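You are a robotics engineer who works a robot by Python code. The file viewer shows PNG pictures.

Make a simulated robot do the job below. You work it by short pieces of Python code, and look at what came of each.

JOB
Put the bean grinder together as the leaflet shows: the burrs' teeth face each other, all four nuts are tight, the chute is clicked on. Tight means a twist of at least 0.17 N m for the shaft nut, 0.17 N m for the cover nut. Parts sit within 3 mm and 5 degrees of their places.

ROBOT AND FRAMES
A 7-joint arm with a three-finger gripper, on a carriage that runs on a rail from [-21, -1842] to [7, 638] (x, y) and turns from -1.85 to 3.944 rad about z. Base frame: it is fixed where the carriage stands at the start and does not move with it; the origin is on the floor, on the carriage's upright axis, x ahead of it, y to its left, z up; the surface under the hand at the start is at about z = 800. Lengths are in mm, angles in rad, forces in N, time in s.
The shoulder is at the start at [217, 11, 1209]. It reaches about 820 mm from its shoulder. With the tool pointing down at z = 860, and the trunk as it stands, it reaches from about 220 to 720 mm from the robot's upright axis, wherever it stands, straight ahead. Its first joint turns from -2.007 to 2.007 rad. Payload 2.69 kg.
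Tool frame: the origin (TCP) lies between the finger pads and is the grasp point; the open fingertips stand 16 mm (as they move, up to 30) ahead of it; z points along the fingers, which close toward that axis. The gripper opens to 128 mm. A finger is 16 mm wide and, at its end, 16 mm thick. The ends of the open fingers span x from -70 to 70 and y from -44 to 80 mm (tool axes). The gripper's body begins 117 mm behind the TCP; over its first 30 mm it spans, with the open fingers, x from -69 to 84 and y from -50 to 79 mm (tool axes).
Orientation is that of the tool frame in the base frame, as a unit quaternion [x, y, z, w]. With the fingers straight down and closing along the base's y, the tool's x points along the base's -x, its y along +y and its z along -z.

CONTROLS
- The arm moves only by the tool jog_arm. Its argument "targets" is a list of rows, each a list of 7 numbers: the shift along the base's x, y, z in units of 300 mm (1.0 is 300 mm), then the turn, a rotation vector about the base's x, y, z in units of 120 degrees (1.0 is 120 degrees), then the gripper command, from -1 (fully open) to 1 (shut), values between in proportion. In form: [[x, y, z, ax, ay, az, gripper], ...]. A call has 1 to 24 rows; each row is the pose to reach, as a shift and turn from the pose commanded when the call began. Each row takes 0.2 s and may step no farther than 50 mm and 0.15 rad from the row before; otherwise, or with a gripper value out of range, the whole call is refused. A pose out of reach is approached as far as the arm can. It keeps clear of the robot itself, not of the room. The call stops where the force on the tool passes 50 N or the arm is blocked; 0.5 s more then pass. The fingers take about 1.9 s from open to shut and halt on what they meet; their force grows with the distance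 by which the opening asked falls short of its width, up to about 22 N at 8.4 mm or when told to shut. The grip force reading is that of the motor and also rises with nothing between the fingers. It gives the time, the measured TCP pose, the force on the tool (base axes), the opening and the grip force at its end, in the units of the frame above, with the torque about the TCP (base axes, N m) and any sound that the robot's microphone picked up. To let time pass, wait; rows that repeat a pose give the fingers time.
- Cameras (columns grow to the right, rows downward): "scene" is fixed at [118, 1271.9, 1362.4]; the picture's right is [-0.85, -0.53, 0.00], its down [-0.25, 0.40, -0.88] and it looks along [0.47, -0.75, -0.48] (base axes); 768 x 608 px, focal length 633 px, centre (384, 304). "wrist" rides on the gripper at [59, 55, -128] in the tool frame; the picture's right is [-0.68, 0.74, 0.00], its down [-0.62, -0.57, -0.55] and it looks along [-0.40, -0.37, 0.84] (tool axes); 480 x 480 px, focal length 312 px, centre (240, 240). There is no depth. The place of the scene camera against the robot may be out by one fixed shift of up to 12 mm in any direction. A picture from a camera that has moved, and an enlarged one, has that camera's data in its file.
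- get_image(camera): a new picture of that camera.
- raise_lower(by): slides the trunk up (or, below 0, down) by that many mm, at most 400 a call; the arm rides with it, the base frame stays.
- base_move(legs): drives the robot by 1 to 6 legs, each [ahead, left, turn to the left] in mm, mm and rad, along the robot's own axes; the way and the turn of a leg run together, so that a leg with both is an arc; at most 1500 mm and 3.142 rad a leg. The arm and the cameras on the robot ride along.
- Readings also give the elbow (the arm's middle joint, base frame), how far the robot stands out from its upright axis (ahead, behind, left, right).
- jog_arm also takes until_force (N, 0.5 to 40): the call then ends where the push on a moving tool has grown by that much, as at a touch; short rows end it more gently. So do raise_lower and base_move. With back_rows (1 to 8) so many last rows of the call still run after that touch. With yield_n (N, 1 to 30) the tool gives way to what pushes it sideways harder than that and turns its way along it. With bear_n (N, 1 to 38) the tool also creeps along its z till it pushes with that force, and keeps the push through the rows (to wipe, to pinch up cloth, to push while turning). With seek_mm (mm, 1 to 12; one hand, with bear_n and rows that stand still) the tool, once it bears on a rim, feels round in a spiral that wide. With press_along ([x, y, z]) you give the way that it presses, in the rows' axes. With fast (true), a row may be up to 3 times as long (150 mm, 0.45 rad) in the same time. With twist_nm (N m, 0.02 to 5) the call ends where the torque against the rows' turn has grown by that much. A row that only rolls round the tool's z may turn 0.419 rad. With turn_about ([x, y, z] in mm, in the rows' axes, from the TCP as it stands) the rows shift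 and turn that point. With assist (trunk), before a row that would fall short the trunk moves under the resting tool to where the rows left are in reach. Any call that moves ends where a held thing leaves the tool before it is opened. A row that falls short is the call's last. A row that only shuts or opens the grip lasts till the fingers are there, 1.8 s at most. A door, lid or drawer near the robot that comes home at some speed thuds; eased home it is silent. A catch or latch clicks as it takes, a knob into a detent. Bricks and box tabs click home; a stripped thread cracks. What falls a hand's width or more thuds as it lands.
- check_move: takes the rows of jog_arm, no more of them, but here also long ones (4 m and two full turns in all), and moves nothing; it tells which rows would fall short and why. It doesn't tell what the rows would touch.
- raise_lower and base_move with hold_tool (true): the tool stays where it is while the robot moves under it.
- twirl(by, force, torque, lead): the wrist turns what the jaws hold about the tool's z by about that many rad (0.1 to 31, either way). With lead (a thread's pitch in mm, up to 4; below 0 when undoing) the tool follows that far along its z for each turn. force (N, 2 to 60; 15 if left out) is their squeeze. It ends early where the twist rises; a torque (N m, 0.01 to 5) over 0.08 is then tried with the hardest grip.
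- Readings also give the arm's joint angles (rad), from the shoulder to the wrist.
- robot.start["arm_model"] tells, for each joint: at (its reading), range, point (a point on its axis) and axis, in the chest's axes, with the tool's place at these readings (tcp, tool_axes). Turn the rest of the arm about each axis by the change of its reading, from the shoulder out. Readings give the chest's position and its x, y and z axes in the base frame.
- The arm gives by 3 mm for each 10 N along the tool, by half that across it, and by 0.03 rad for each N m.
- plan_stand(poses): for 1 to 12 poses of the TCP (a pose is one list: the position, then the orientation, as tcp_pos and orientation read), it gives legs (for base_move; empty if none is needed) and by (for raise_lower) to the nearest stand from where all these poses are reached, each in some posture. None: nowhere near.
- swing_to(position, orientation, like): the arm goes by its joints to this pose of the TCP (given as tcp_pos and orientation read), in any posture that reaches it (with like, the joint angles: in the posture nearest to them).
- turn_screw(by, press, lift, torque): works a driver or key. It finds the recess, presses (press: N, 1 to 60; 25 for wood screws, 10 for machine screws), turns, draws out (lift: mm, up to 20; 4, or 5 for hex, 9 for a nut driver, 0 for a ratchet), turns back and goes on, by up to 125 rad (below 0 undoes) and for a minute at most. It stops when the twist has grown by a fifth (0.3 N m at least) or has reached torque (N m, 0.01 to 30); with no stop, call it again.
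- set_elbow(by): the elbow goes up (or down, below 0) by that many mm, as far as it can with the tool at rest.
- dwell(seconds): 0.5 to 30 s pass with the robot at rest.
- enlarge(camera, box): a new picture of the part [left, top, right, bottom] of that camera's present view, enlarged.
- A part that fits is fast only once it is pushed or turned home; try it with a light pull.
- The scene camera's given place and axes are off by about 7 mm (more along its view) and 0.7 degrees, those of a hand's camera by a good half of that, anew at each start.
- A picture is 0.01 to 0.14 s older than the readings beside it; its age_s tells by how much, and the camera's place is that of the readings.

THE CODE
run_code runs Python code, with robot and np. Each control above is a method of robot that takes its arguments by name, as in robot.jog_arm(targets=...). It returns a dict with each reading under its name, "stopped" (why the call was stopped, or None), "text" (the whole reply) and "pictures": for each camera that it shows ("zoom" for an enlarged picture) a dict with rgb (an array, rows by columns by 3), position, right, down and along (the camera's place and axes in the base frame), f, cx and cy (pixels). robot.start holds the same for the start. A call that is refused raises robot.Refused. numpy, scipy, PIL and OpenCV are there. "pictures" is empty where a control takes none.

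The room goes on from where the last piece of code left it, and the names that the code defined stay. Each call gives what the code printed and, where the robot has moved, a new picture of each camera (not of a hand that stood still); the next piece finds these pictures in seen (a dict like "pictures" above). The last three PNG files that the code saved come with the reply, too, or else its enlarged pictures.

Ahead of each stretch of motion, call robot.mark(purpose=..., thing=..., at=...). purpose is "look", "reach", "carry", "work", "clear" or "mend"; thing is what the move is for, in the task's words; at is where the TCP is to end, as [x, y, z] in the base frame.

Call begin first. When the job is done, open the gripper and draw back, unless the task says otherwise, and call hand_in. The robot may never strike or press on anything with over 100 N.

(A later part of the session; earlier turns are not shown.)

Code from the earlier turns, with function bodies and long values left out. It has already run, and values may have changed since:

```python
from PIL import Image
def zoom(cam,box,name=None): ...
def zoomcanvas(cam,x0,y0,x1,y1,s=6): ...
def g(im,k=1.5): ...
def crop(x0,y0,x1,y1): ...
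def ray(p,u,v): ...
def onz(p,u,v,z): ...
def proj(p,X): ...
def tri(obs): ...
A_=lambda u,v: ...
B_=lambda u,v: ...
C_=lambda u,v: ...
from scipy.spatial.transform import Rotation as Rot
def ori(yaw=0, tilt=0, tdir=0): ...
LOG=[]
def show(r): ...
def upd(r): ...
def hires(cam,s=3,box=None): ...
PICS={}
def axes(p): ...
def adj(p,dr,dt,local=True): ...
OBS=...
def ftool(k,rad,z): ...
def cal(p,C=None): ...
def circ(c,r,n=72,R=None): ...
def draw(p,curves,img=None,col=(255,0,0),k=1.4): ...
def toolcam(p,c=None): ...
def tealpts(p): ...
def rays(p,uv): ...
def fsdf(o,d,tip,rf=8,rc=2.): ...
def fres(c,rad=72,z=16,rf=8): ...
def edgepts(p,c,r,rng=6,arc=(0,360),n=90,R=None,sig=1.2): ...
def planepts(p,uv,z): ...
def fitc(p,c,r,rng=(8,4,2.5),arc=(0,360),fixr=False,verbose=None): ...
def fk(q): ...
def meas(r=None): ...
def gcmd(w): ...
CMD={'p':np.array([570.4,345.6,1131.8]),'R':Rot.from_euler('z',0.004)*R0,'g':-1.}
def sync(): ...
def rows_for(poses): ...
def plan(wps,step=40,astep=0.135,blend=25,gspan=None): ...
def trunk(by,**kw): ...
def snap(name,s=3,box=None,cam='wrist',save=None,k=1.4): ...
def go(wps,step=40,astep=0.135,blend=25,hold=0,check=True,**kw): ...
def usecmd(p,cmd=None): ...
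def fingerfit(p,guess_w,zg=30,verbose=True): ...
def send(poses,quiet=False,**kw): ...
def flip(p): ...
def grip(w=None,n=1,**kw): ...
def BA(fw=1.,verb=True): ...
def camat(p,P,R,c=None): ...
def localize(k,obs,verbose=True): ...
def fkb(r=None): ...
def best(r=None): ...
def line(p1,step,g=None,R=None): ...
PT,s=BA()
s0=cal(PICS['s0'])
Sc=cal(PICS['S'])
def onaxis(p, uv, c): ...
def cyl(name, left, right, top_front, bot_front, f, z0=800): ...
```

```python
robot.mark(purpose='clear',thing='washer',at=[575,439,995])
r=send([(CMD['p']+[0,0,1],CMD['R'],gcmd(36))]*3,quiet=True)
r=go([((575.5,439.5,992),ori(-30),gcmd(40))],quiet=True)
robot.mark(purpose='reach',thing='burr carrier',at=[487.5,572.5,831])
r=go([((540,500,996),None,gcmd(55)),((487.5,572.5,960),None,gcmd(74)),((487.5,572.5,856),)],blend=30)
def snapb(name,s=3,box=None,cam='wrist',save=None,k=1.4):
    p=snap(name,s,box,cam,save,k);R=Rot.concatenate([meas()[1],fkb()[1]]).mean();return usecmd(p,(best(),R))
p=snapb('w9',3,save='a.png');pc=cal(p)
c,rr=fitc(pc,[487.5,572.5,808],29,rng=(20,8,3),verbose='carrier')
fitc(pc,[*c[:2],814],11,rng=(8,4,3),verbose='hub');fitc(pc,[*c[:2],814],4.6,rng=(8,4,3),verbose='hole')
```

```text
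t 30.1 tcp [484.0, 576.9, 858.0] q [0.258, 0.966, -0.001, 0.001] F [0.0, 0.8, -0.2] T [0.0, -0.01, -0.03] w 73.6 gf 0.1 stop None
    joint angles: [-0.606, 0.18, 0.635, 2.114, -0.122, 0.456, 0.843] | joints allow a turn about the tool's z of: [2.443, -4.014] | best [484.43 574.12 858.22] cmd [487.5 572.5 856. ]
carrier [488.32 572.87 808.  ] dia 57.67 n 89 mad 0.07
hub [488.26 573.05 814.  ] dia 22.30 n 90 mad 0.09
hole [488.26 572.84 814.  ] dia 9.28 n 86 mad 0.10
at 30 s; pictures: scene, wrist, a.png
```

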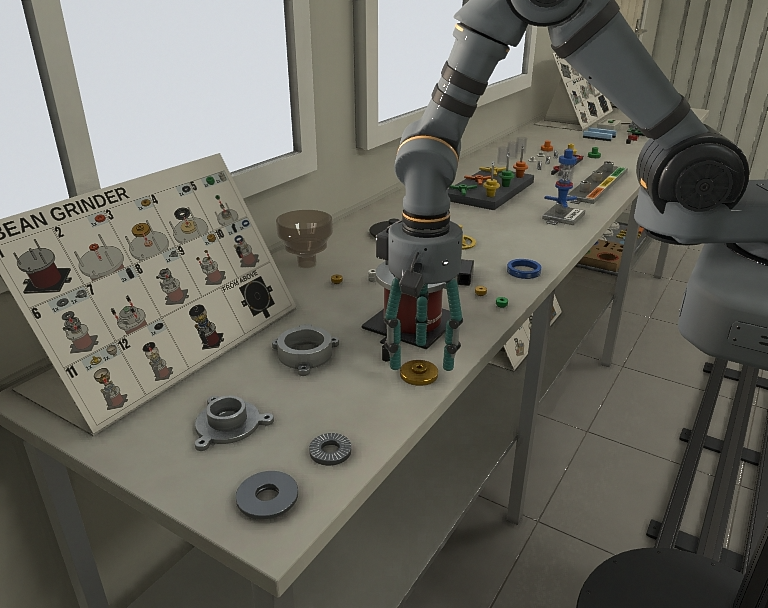

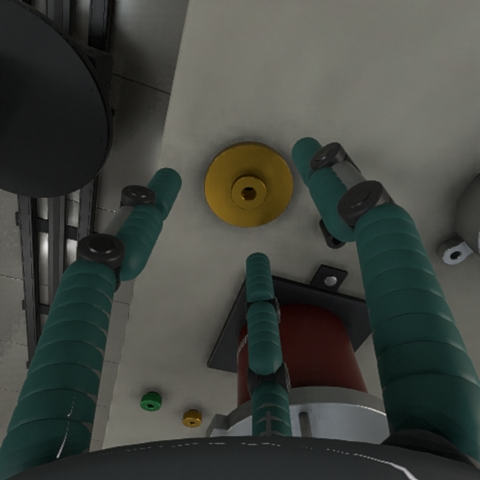

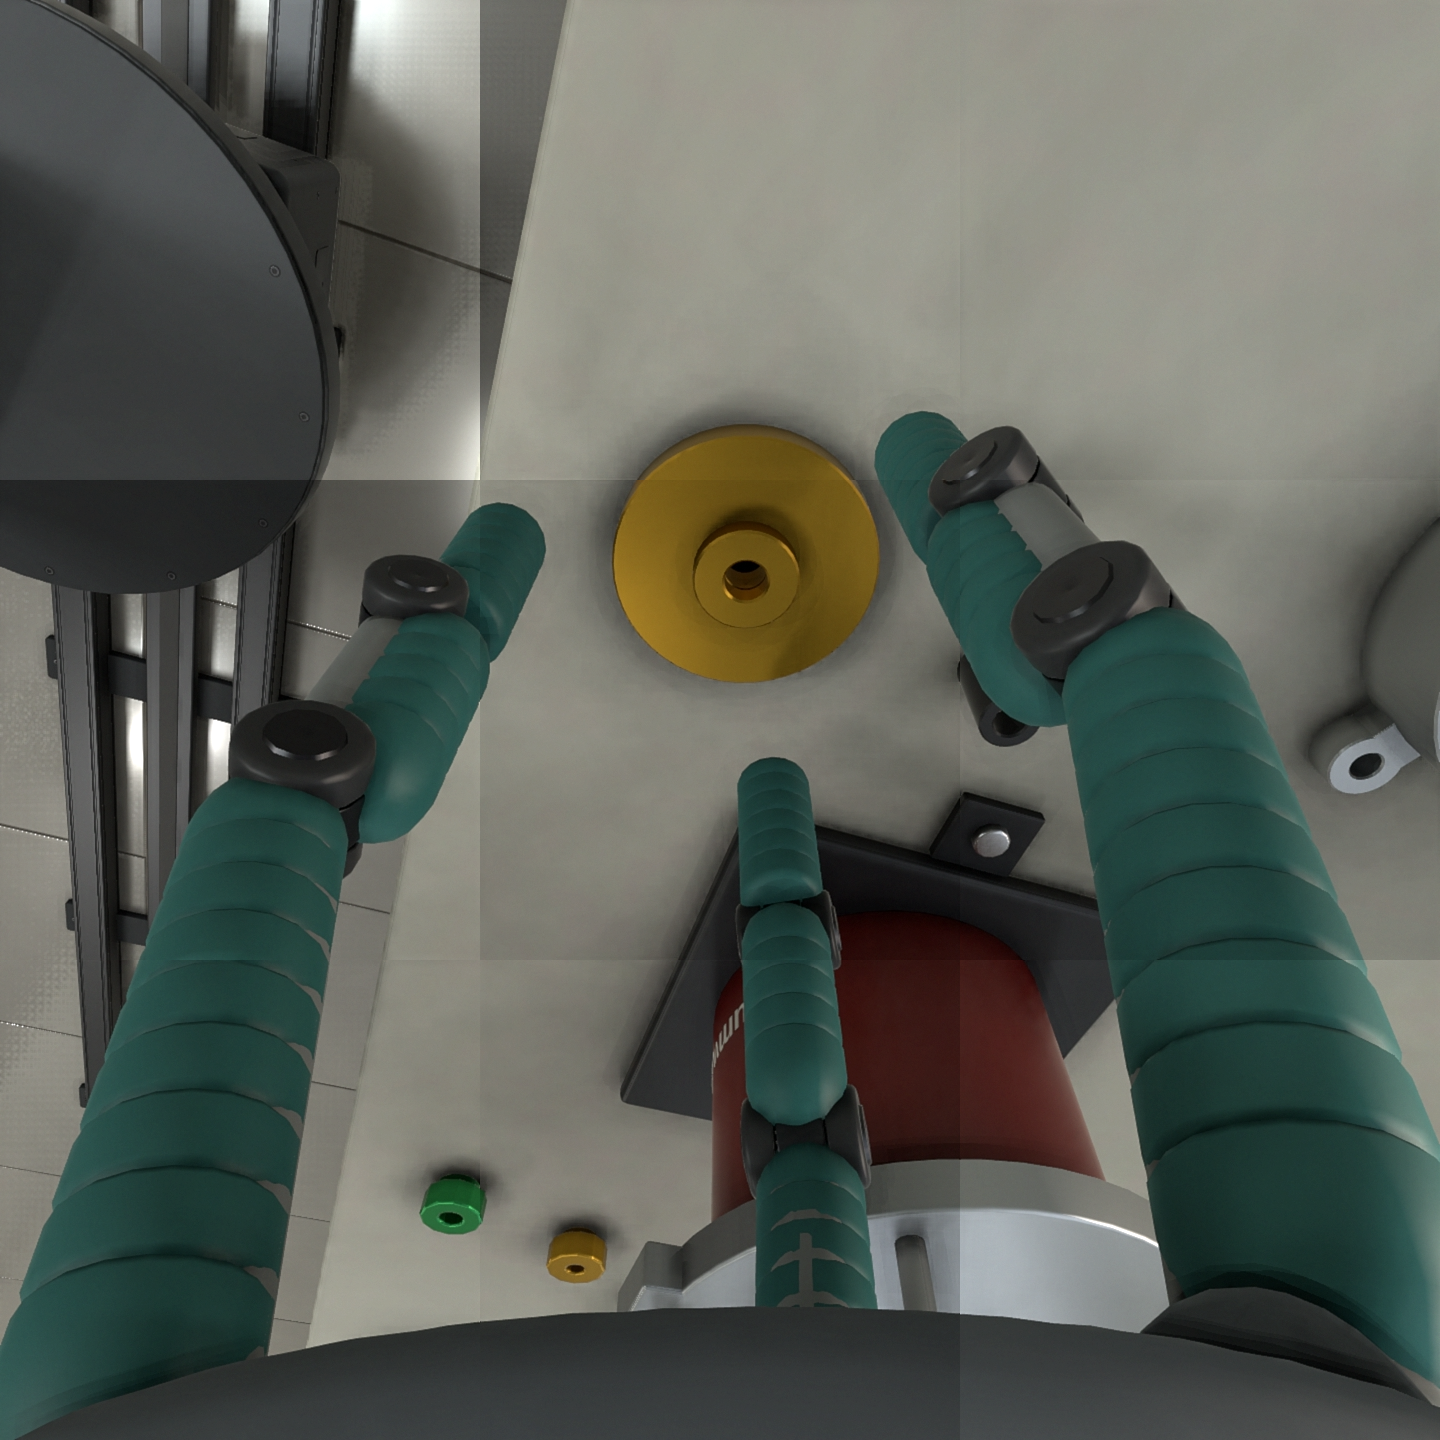

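```python
def anchor(k=0.75):
    b=best();CMD['p']=CMD['p']+(b-CMD['p'])*[k,k,0.9]
anchor()
r=go([((488.3,572.9,830.8),None,gcmd(68))],step=20)
r=grip()
anchor()
robot.mark(purpose='carry',thing='burr carrier',at=[575,439,934])
r=go([((488.3,572.9,990),),((575,439.4,1000),),((575,439.4,981),)],blend=25)
p=snapb('w10',3);Image.fromarray(g(p['rgb'])[100:900,300:1100]).save('c.png');snapb('s10',6,(370,205,470,300),'scene',save='b.png');
```

```text
t 31.4 tcp [489.3, 573.7, 828.4] q [0.257, 0.966, -0.001, 0.001] F [0.2, -0.5, 0.9] T [-0.01, 0.0, -0.01] w 67.7 gf 0.0 stop None
    joint angles: [-0.602, 0.185, 0.733, 2.089, -0.101, 0.37, 0.857] | joints allow a turn about the tool's z of: [2.269, -4.014] | best [490.16 572.01 828.96] cmd [488.3 572.9 830.8]
t 32.6 tcp [490.0, 574.0, 831.1] q [0.257, 0.966, -0.001, 0.001] F [0.4, -1.7, 3.2] T [-0.03, 0.05, 0.0] w 58.1 gf 21.5 stop None
    mean force: [-0.42, 0.52, 1.79] | joint angles: [-0.6, 0.185, 0.731, 2.087, -0.101, 0.375, 0.853] | joints allow a turn about the tool's z of: [2.269, -4.014] | best [490.82 571.75 830.85] cmd [488.3 572.9 830.8]
t 35.1 tcp [577.6, 443.6, 976.9] q [0.257, 0.966, -0.002, 0.001] F [-0.3, 0.6, -1.8] T [0.0, -0.03, -0.03] w 57.7 gf 21.2 stop None
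    joint angles: [-0.286, 0.168, 0.463, 1.763, -0.291, 1.072, 0.36] | joints allow a turn about the tool's z of: [2.793, -3.491] | best [578.41 440.86 976.86] cmd [575.  439.4 981. ]
at 35 s; pictures: scene, wrist, c.png, b.png
```

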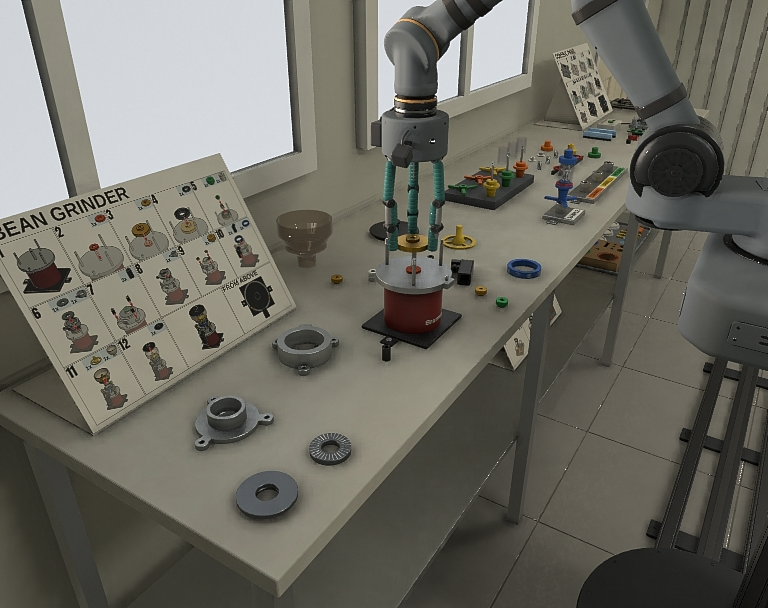

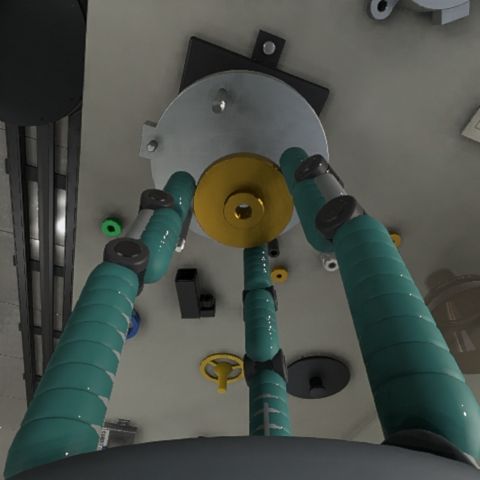

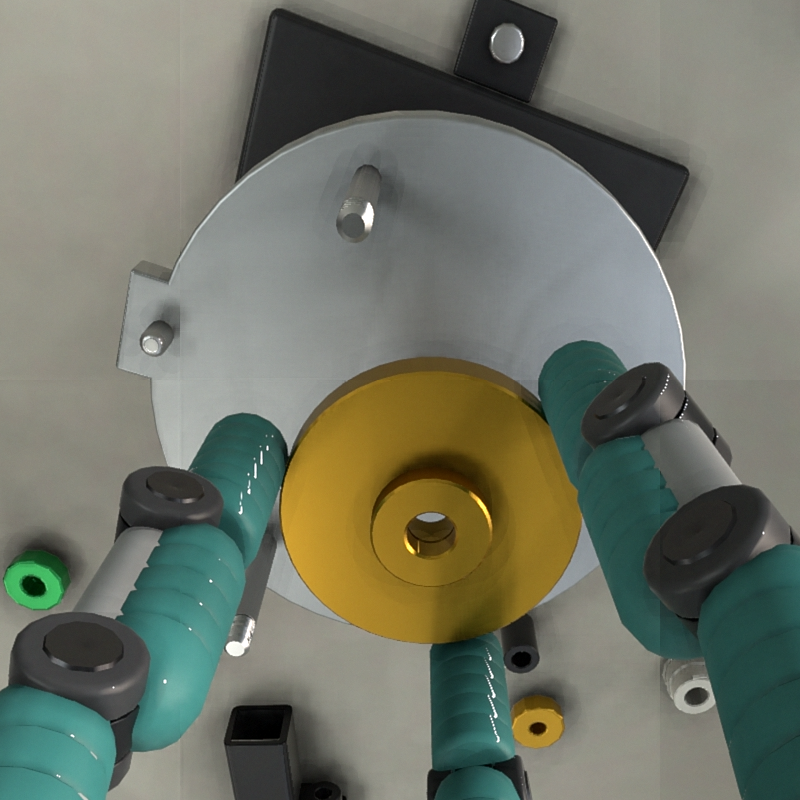

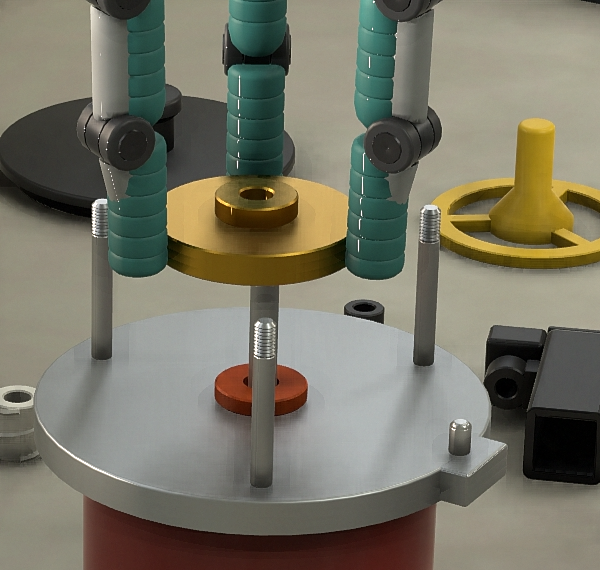

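```python
r=upd(robot.dwell(seconds=0.5));show(r);print(best(),CMD['p'],r['joint angles'])
p=snapb('w10',3);Image.fromarray(g(p['rgb'])[100:900,300:1100]).save('c.png')
```

```text
t 35.6 tcp [577.4, 443.6, 977.1] q [0.257, 0.966, 0.0, 0.0] F [-1.1, 0.7, -1.9] T [-0.01, 0.01, -0.01] w 57.7 gf 21.7 stop None
[578.1  441.28 976.97] [575.  439.4 981. ] [-0.288, 0.168, 0.463, 1.763, -0.291, 1.073, 0.36]
at 36 s; pictures: scene, wrist, c.png
```

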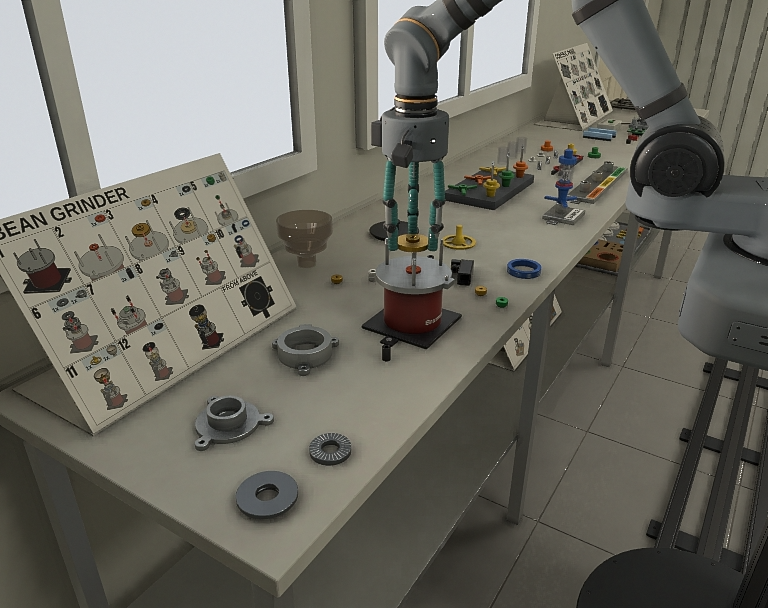

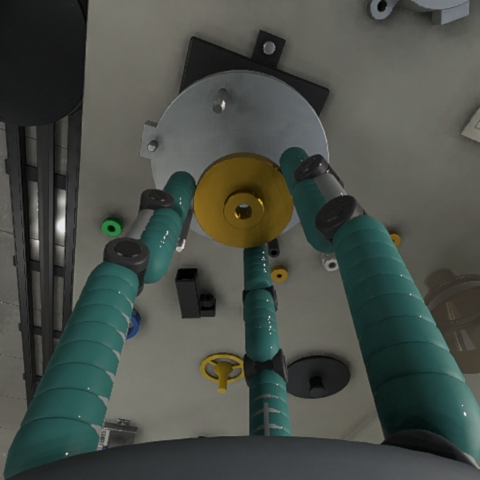

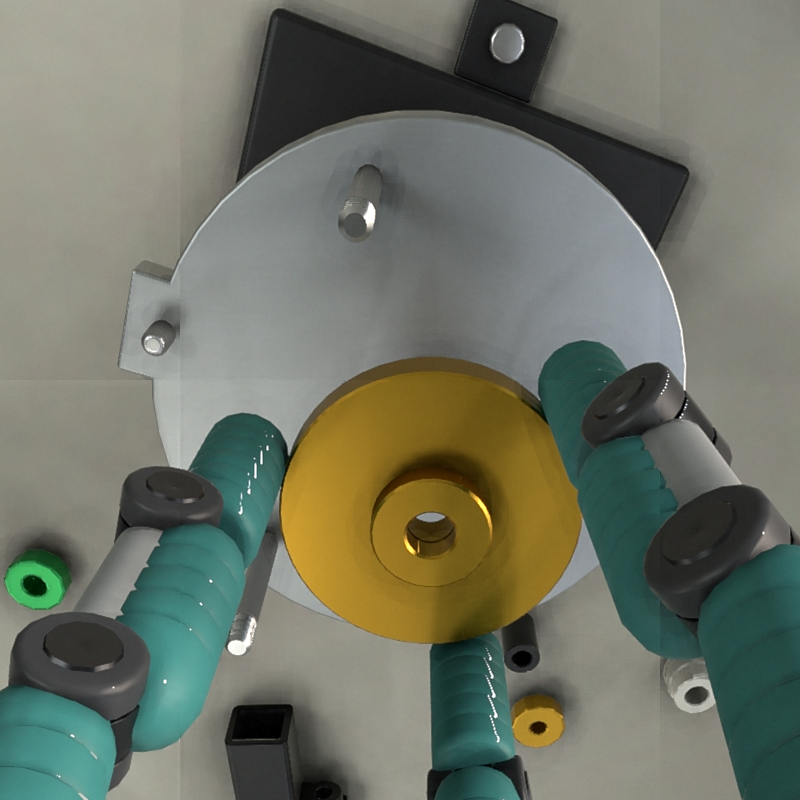

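```python
o=[('st120',656,325),('pin',453,444),('screw',807,143),('gnut',335,686),('st240',537,747),('nut3',839,828),('sp3',822,760),('auger',998,796)]
localize('w10',o)
for n,u,v in o:OBS[n].append(('w10',u,v))
pc=toolcam(PICS['w10'])
fitc(pc,[0,0,22.5],29,rng=(8,4,3),arc=(150,300),verbose='rim');fitc(pc,[0,0,16.5],11,rng=(8,4,3),verbose='hub');fitc(pc,[0,0,16.5],4.6,rng=(6,4,3),verbose='hole')
```

```text
w10 [ 0.32  0.83 -1.94 -0.81 -0.82 -0.56] tip [577.25 440.44 946.42] [-0.15  0.03  0.38  0.17  0.33 -0.02 -0.16  0.16 -0.1  -0.43  0.65 -0.79 -1.98  3.27 -0.14 -0.11]
rim [-0.05 -0.25 22.5 ] dia 57.92 n 90 mad 0.05
hub [-0.08  0.02 16.5 ] dia 22.33 n 87 mad 0.09
hole [-0.11 -0.17 16.5 ] dia 9.15 n 79 mad 0.07
at 36 s; pictures: none, as the robot has not moved
```

```python
CMD['p']=np.array([577.6,440.8,976.9])
r=send(line([574.8,439.5,977.3],5))
r=send(line([574.8,439.5,930],4),until_force=5)
snapb('s10',6,(370,205,470,300),'scene',save='b.png');
```

```text
t 36.1 tcp [573.6, 439.6, 977.5] q [0.257, 0.966, -0.001, 0.001] F [0.2, -0.1, -2.1] T [0.02, 0.03, -0.01] w 58.2 gf 21.3 stop None
    joint angles: [-0.286, 0.171, 0.449, 1.784, -0.288, 1.063, 0.358] | joints allow a turn about the tool's z of: [2.793, -3.491] | best [574.37 437.89 977.62] cmd [574.8 439.5 977.3]
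t 37.1 tcp [573.1, 440.6, 976.0] q [0.257, 0.966, 0.0, 0.0] F [-0.1, 0.0, -2.1] T [-0.03, 0.02, -0.01] w 57.6 gf 20.9 stop stopped in row 3: the force on the tool changed by as much as was asked; the commanded pose now lies on the row's line, as far along as the tool got
    joint angles: [-0.286, 0.171, 0.45, 1.789, -0.286, 1.056, 0.36] | joints allow a turn about the tool's z of: [2.793, -3.491] | best [573.88 438.38 976.17] cmd [574.8  439.5  976.17]
at 37 s; pictures: scene, wrist, b.png
```

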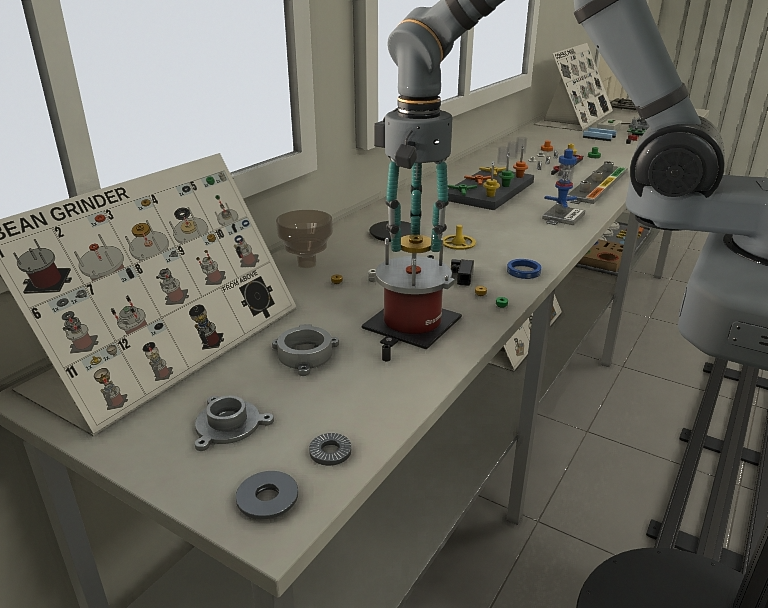

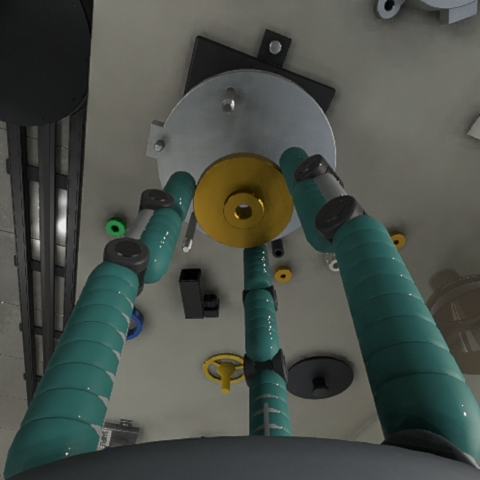

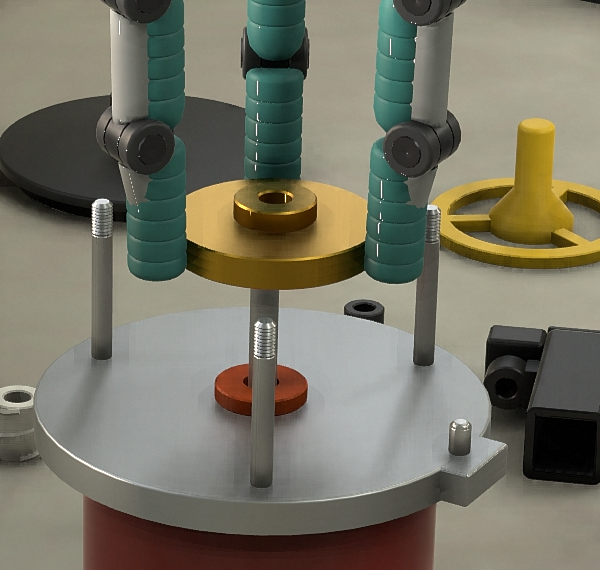

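```python
robot.mark(purpose='work',thing='burr carrier',at=[575,439,935])
r=send([(CMD['p'],CMD['R'],1.)]*2,bear_n=6,seek_mm=3)
snapb('s10',6,(370,205,470,300),'scene',save='b.png');
```

```text
t 41.7 tcp [574.6, 439.9, 965.5] q [0.257, 0.966, 0.003, 0.003] F [-0.2, 0.9, 0.0] T [0.05, 0.05, -0.01] w 57.6 gf 20.9 stop stopped in row 2: it sank and bears again, or is held from two sides; the commanded pose is now the measured one
    mean force: [0.09, 0.23, 2.32] | joint angles: [-0.288, 0.176, 0.464, 1.812, -0.262, 1.0, 0.368] | joints allow a turn about the tool's z of: [2.793, -3.491] | the tool went since the first touch: [2.2, -0.6, -9.5] | best [575.37 438.48 966.02] cmd [575.37 438.48 966.02]
at 42 s; pictures: scene, wrist, b.png
```

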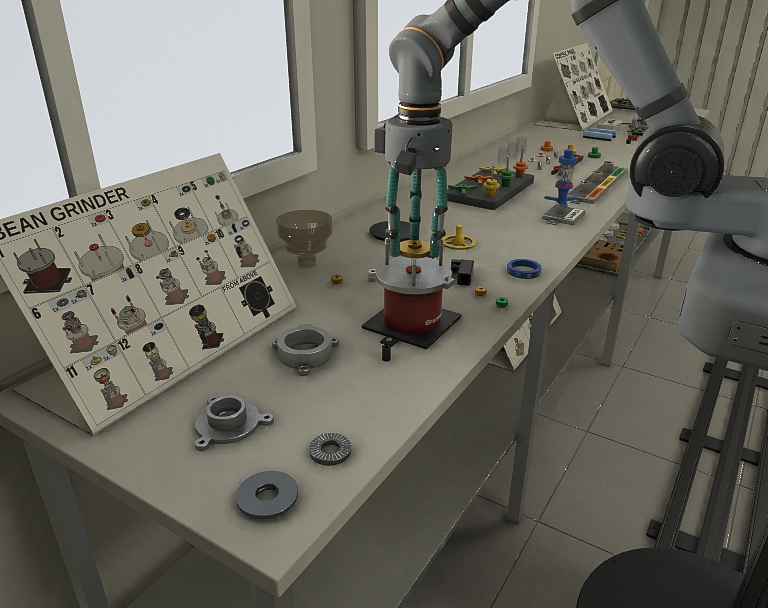

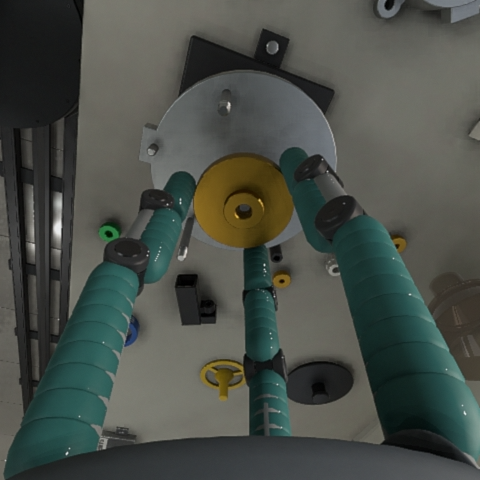

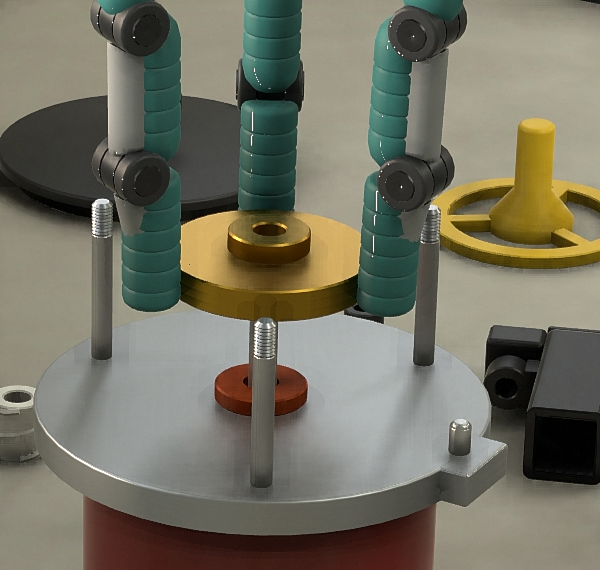

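```python
r=send([(CMD['p'],CMD['R'],1.)]*2,bear_n=6,seek_mm=2)
snapb('s10',6,(370,205,470,300),'scene',save='b.png');
```

```text
t 47.9 tcp [576.7, 441.5, 934.3] q [0.258, 0.966, -0.001, 0.001] F [0.8, -0.3, -0.2] T [0.01, -0.01, 0.01] w 57.6 gf 20.7 stop stopped in row 2: it sank and bears again, or is held from two sides; the commanded pose is now the measured one
    mean force: [-0.49, 0.06, 0.41] | joint angles: [-0.297, 0.185, 0.536, 1.84, -0.237, 0.892, 0.407] | joints allow a turn about the tool's z of: [2.793, -3.491] | the tool went since the first touch: [1.2, 0.9, -31.0] | best [576.74 439.34 934.67] cmd [576.74 439.34 934.67]
at 48 s; pictures: scene, wrist, b.png
```

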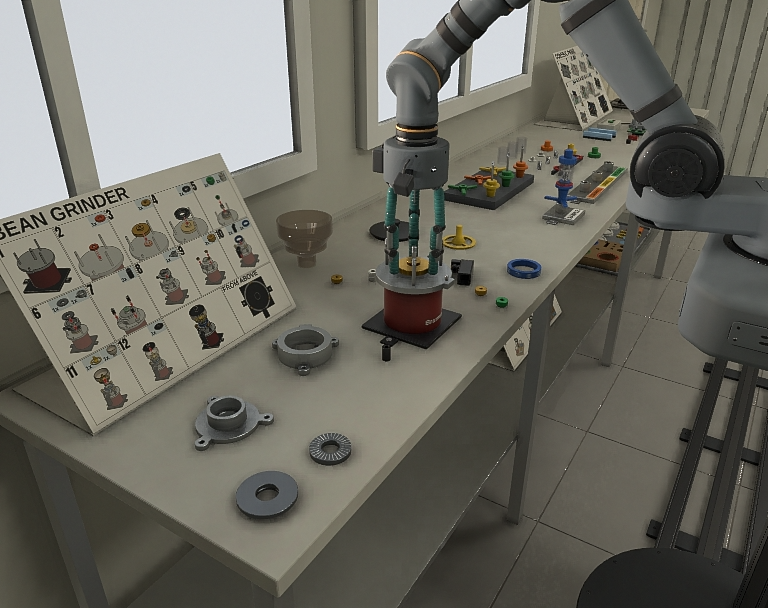

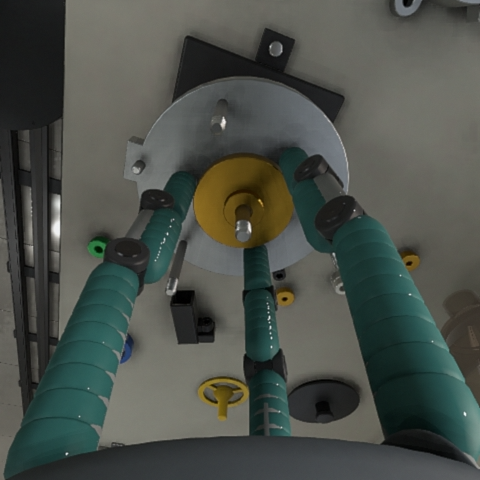

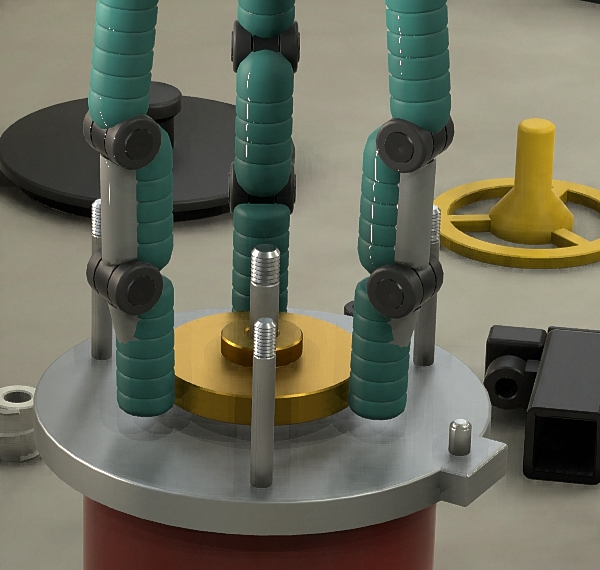

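```python
p=snapb('w11',6,(204,180,284,260));pc=cal(p);fitc(pc,[575.5,439.4,945],3,rng=(12,6,3),verbose='shaft top')
robot.mark(purpose='clear',thing='burr carrier',at=[575,439,995])
r=send([(CMD['p']+[0,0,1],CMD['R'],gcmd(68))]*2,quiet=True)
r=go([((576,439.4,992),ori(-30),gcmd(70))],quiet=True)
robot.mark(purpose='reach',thing='lower burr',at=[499.5,785,831])
r=go([((550,540,996),),((499.5,785,920),),((499.5,785,858),)],blend=30)
p=snapb('w12',3,save='a.png');pc=cal(p)
c,rr=fitc(pc,[499.5,785,808],27,rng=(20,8,3),verbose='burr')
fitc(pc,[*c[:2],808],12,rng=(8,4,3),verbose='hole');
```

```text
shaft top [576.12 439.58 945.  ] dia 5.89 n 90 mad 0.02
t 52.4 tcp [497.0, 788.5, 854.7] q [0.258, 0.966, 0.0, 0.001] F [0.1, -0.4, 0.2] T [0.03, -0.01, -0.01] w 69.2 gf 0.1 stop None
    joint angles: [-0.766, -0.023, 0.984, 1.295, -0.267, 1.007, 1.047] | joints allow a turn about the tool's z of: [2.094, -4.014] | best [498.03 786.74 854.75] cmd [499.5 785.  858. ]
burr [500.71 783.08 808.  ] dia 53.21 n 89 mad 0.12
hole [500.61 783.72 808.  ] dia 24.12 n 80 mad 0.07
at 52 s; pictures: scene, wrist, a.png
```

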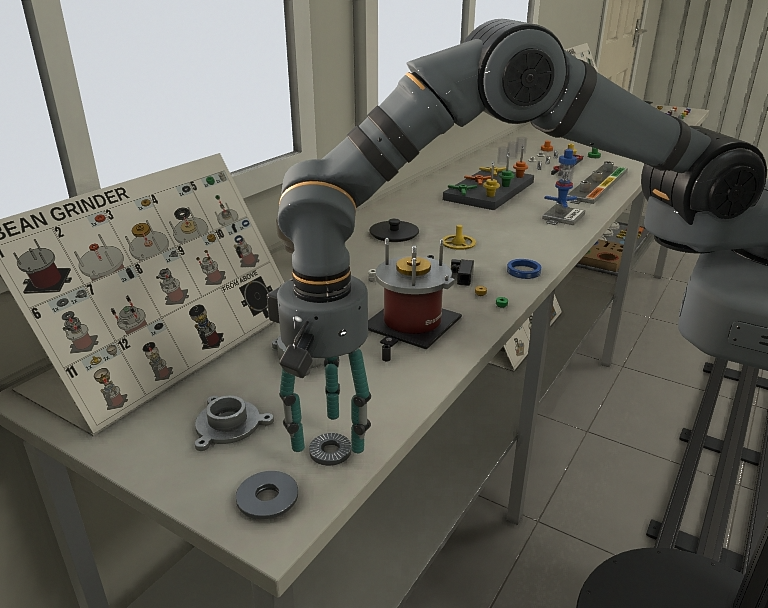

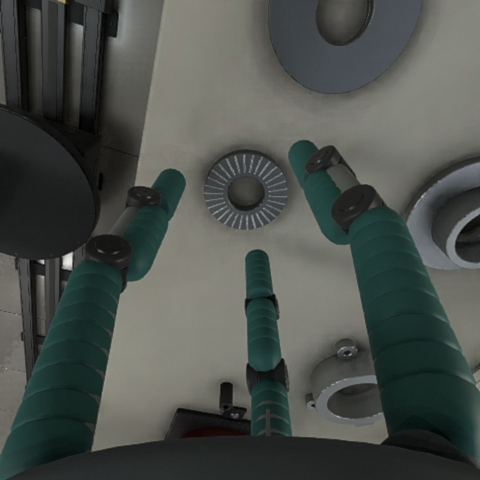

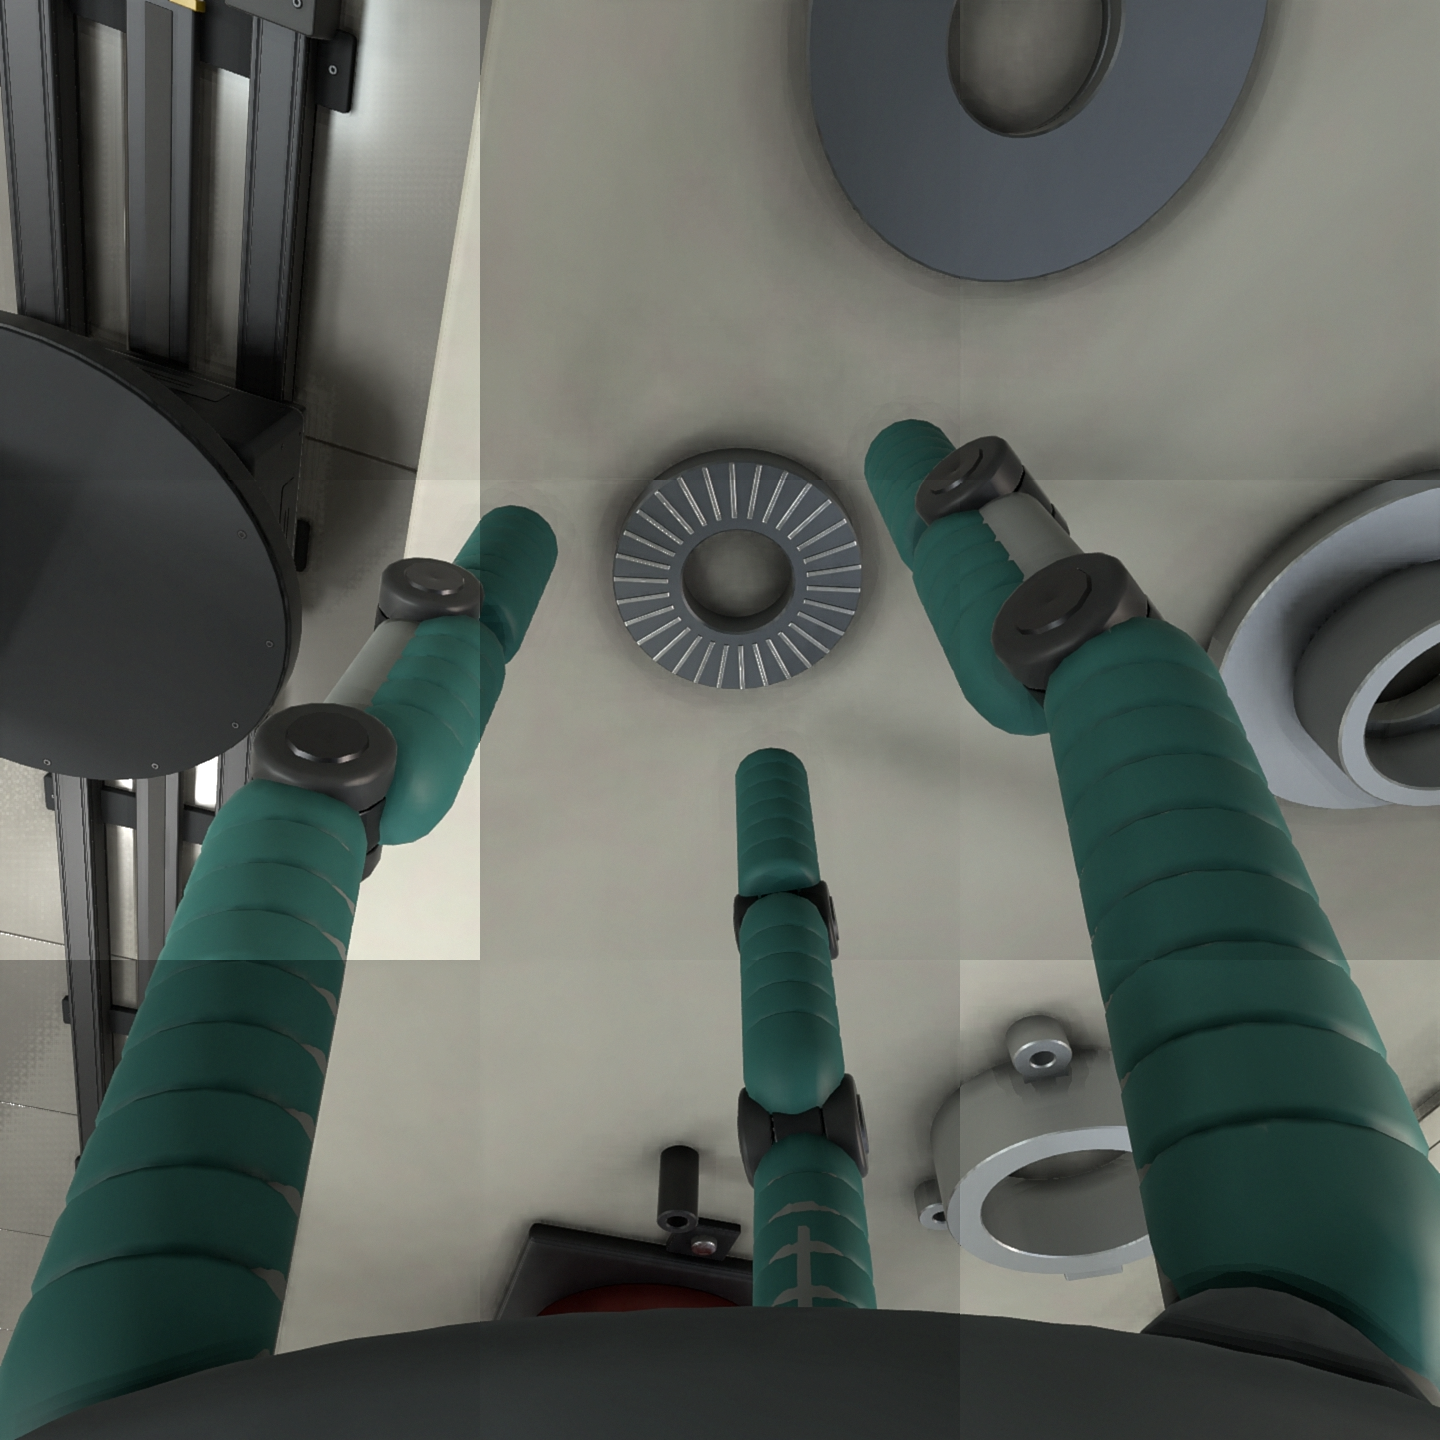

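```python
SH=np.array([575.6,439.4])
anchor(1.0)
r=go([((500.6,783.4,832),None,gcmd(63))],step=15)
r=grip()
robot.mark(purpose='carry',thing='lower burr',at=[575.6,439.4,944])
r=go([((500.6,783.4,900),),((548,560,1000),),((*SH,1000),),((*SH,986),)],blend=25)
p=snapb('w13',3);Image.fromarray(g(p['rgb'])[100:900,300:1100]).save('c.png');snapb('s13',6,(370,205,470,300),'scene',save='b.png');
for l in LOG[-12:]:print(l['clock'],l['tcp_pos'],l['chest position'])
```

```text
t 53.5 tcp [500.9, 784.3, 833.4] q [0.258, 0.966, 0.0, 0.001] F [-0.9, 0.6, -0.7] T [0.03, -0.02, 0.01] w 62.4 gf 0.1 stop None
    joint angles: [-0.759, -0.019, 1.026, 1.302, -0.25, 0.948, 1.056] | joints allow a turn about the tool's z of: [2.094, -4.014] | best [501.84 782.1  833.75] cmd [500.6 783.4 832. ]
t 54.7 tcp [501.3, 784.7, 832.9] q [0.258, 0.966, 0.001, 0.001] F [0.9, 0.3, 1.1] T [-0.02, 0.02, 0.01] w 53.1 gf 21.8 stop None
    mean force: [-0.03, -0.23, 0.04] | joint angles: [-0.761, -0.019, 1.026, 1.302, -0.25, 0.948, 1.056] | joints allow a turn about the tool's z of: [2.094, -4.014] | best [501.65 782.72 833.45] cmd [500.6 783.4 832. ]
t 56.5 tcp [524.4, 683.0, 948.5] q [0.256, 0.967, 0.002, 0.001] F [-0.9, 0.6, 0.0] T [0.0, 0.03, 0.03] w 2.5 gf 21.8 stop stopped in row 7: the held thing left the tool; the commanded pose is now the measured one
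    joint angles: [-0.621, 0.009, 0.637, 1.573, -0.288, 1.086, 0.841] | joints allow a turn about the tool's z of: [2.269, -4.014] | best [525.01 680.42 948.03] cmd [525.01 680.42 948.03]
35.1 [577.6, 443.6, 976.9] [4.1, 351.9, 1129.8]
35.6 [577.4, 443.6, 977.1] [4.1, 351.7, 1129.8]
36.1 [573.6, 439.6, 977.5] [3.9, 351.5, 1129.8]
37.1 [573.1, 440.6, 976.0] [3.9, 351.6, 1129.8]
41.7 [574.6, 439.9, 965.5] [3.9, 351.6, 1129.7]
47.9 [576.7, 441.5, 934.3] [3.9, 351.7, 1129.7]
48.4 [575.2, 440.5, 936.9] [3.9, 351.6, 1129.8]
49.5 [576.2, 441.2, 992.0] [4.2, 351.6, 1129.8]
52.4 [497.0, 788.5, 854.7] [3.9, 351.5, 1129.9]
53.5 [500.9, 784.3, 833.4] [3.9, 351.6, 1129.8]
54.7 [501.3, 784.7, 832.9] [4.0, 351.6, 1129.8]
56.5 [524.4, 683.0, 948.5] [4.8, 352.1, 1128.7]
at 56 s; pictures: scene, wrist, c.png, b.png
```

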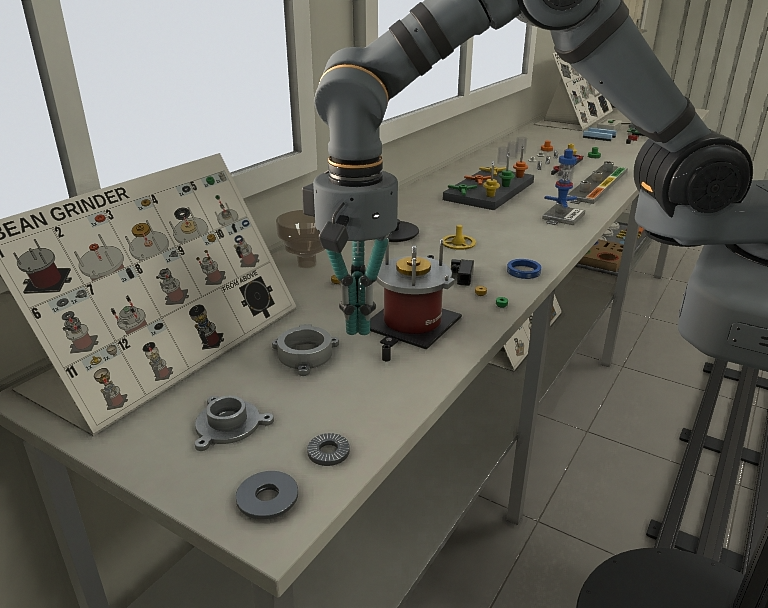

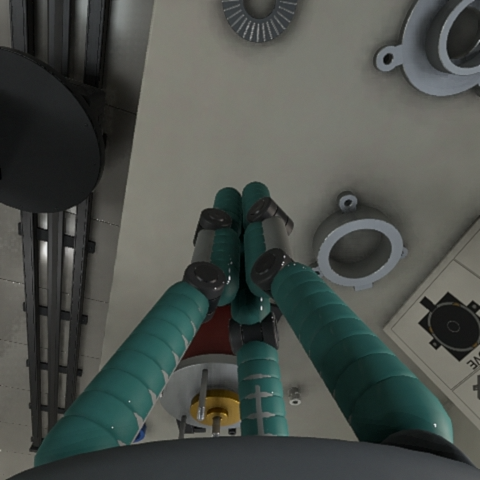

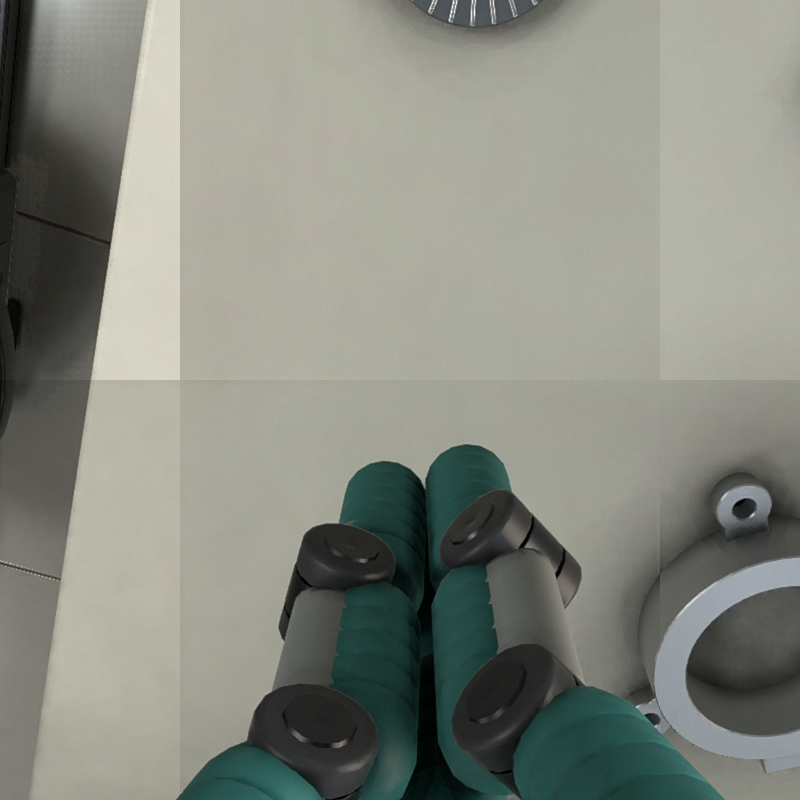

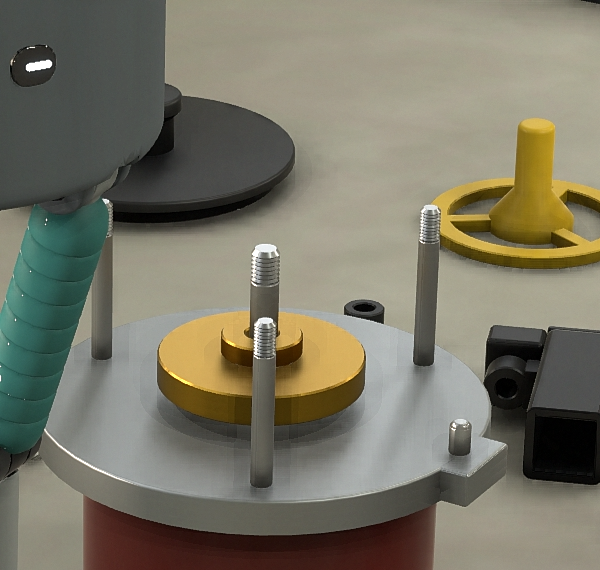

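```python
p=snapb('s14',6,(290,415,370,480),'scene',save='b.png')
c0,_=fitc(s0,[500.3,782.6,808.2],26.8,rng=(6,3,2),verbose='before');c1,_=fitc(cal(p),[501,784,808.2],26.8,rng=(14,6,3,2),verbose='now')
LB=np.array([500.6,783.4])+(c1-c0)[:2];print(LB)
def touch(xy,z0,z1,f=3,step=1.5,g=None):
    ps=[(np.array([*xy,z]),CMD['R'],CMD['g'] if g is None else g) for z in np.arange(z0,z1-.01,-step)]
    return send(ps,until_force=f)
robot.mark(purpose='mend',thing='lower burr',at=[*LB,830])
r=go([((*LB,880),ori(-30),gcmd(66)),((*LB,838),)],blend=25)
r=touch(CMD['p'][:2],836,824)
p=snapb('w14',3,(120,100,380,300),save='a.png');pc=toolcam(p);fitc(pc,[0,0,21.5],26.8,rng=(20,8,3),arc=(150,300),verbose='burr')
```

```text
before [500.29 782.61 808.2 ] dia 53.59 n 72 mad 0.05
now [501.94 784.27 808.2 ] dia 53.59 n 74 mad 0.06
[502.24 785.07]
t 58.3 tcp [503.1, 787.8, 839.7] q [0.261, 0.965, 0.002, 0.001] F [-0.3, 0.2, -0.6] T [-0.01, 0.02, -0.01] w 65.7 gf 0.2 stop None
    joint angles: [-0.75, -0.035, 1.019, 1.288, -0.257, 0.969, 1.061] | joints allow a turn about the tool's z of: [2.094, -4.014] | best [503.75 785.03 840.02] cmd [502.24 785.07 838.  ]
t 60.4 tcp [501.0, 785.9, 829.1] q [0.261, 0.965, 0.002, 0.001] F [-0.2, -0.1, -0.2] T [-0.02, 0.02, -0.03] w 65.7 gf 0.0 stop stopped in row 8: the force on the tool changed by as much as was asked; the commanded pose now lies on the row's line, as far along as the tool got
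    joint angles: [-0.752, -0.035, 1.038, 1.295, -0.246, 0.935, 1.07] | joints allow a turn about the tool's z of: [2.094, -4.014] | best [501.99 784.36 829.68] cmd [502.24 785.07 829.68]
burr [-0.85  0.67 21.5 ] dia 53.52 n 88 mad 0.08
at 60 s; pictures: scene, wrist, b.png, a.png
```

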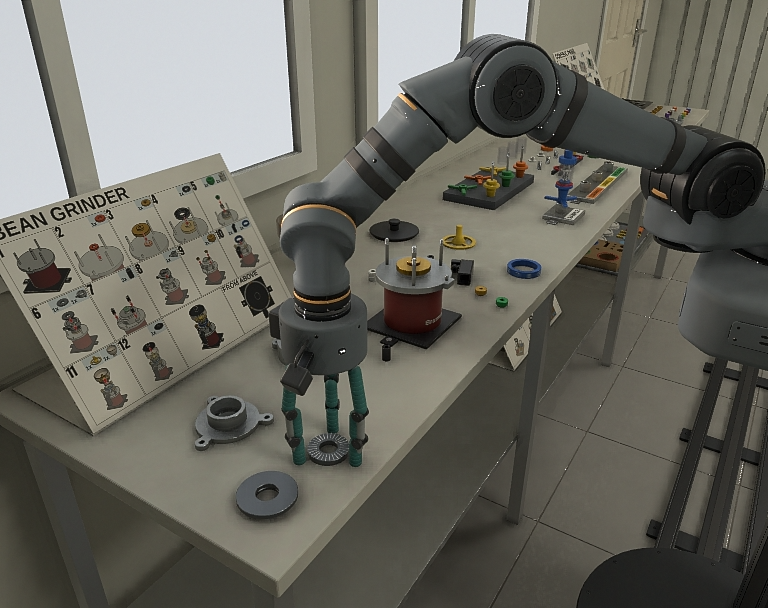

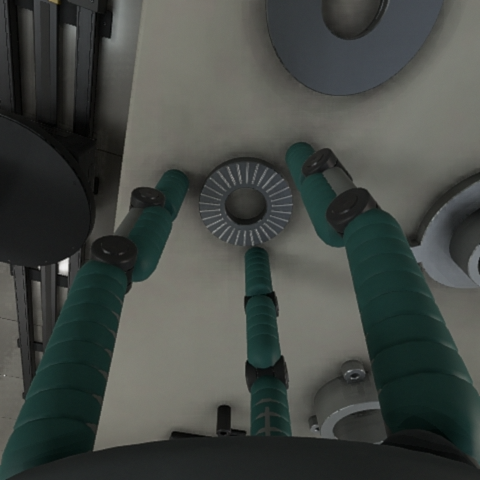

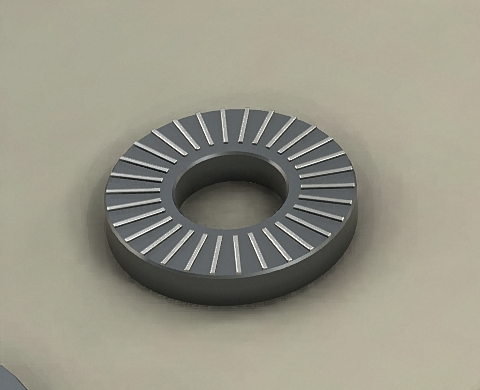

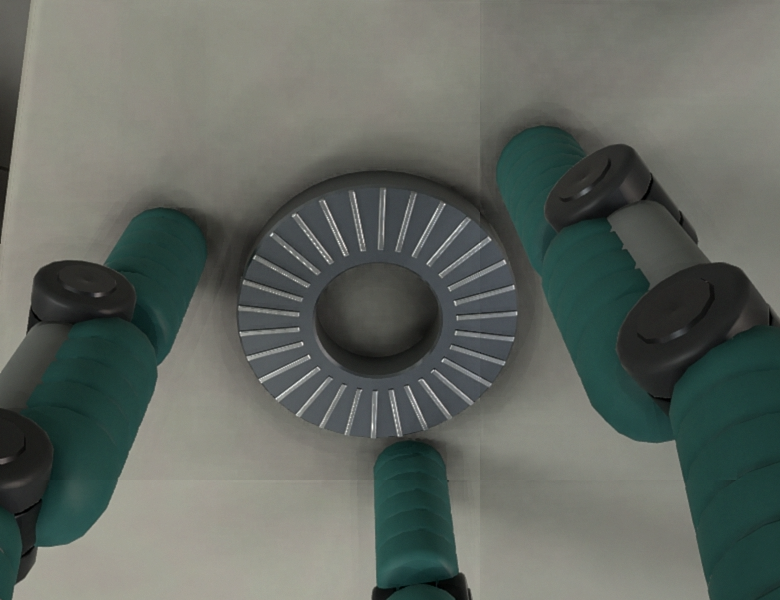

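```python
r=send([(CMD['p']+[0,0,0.6],CMD['R'],1.)]*2)
robot.mark(purpose='carry',thing='lower burr',at=[575.6,439.4,944])
r=go([((*LB,870),)],step=20)
snapb('s15',6,(280,390,380,480),'scene',save='b.png');
```

```text
t 61.6 tcp [501.1, 787.8, 829.5] q [0.259, 0.966, 0.002, 0.001] F [-0.3, 0.7, 2.4] T [-0.04, 0.02, 0.01] w 52.1 gf 21.4 stop None
    joint angles: [-0.752, -0.035, 1.04, 1.288, -0.248, 0.944, 1.065] | joints allow a turn about the tool's z of: [2.094, -4.014] | best [502.07 785.44 830.19] cmd [502.24 785.07 830.28]
t 62.6 tcp [500.4, 786.7, 869.5] q [0.259, 0.966, 0.002, 0.001] F [0.1, -0.1, -0.8] T [0.0, 0.02, -0.02] w 52.1 gf 21.5 stop None
    joint angles: [-0.745, -0.042, 0.948, 1.297, -0.278, 1.044, 1.037] | joints allow a turn about the tool's z of: [2.094, -4.014] | best [501.71 784.05 870.23] cmd [502.24 785.07 870.  ]
at 63 s; pictures: scene, wrist, b.png
```

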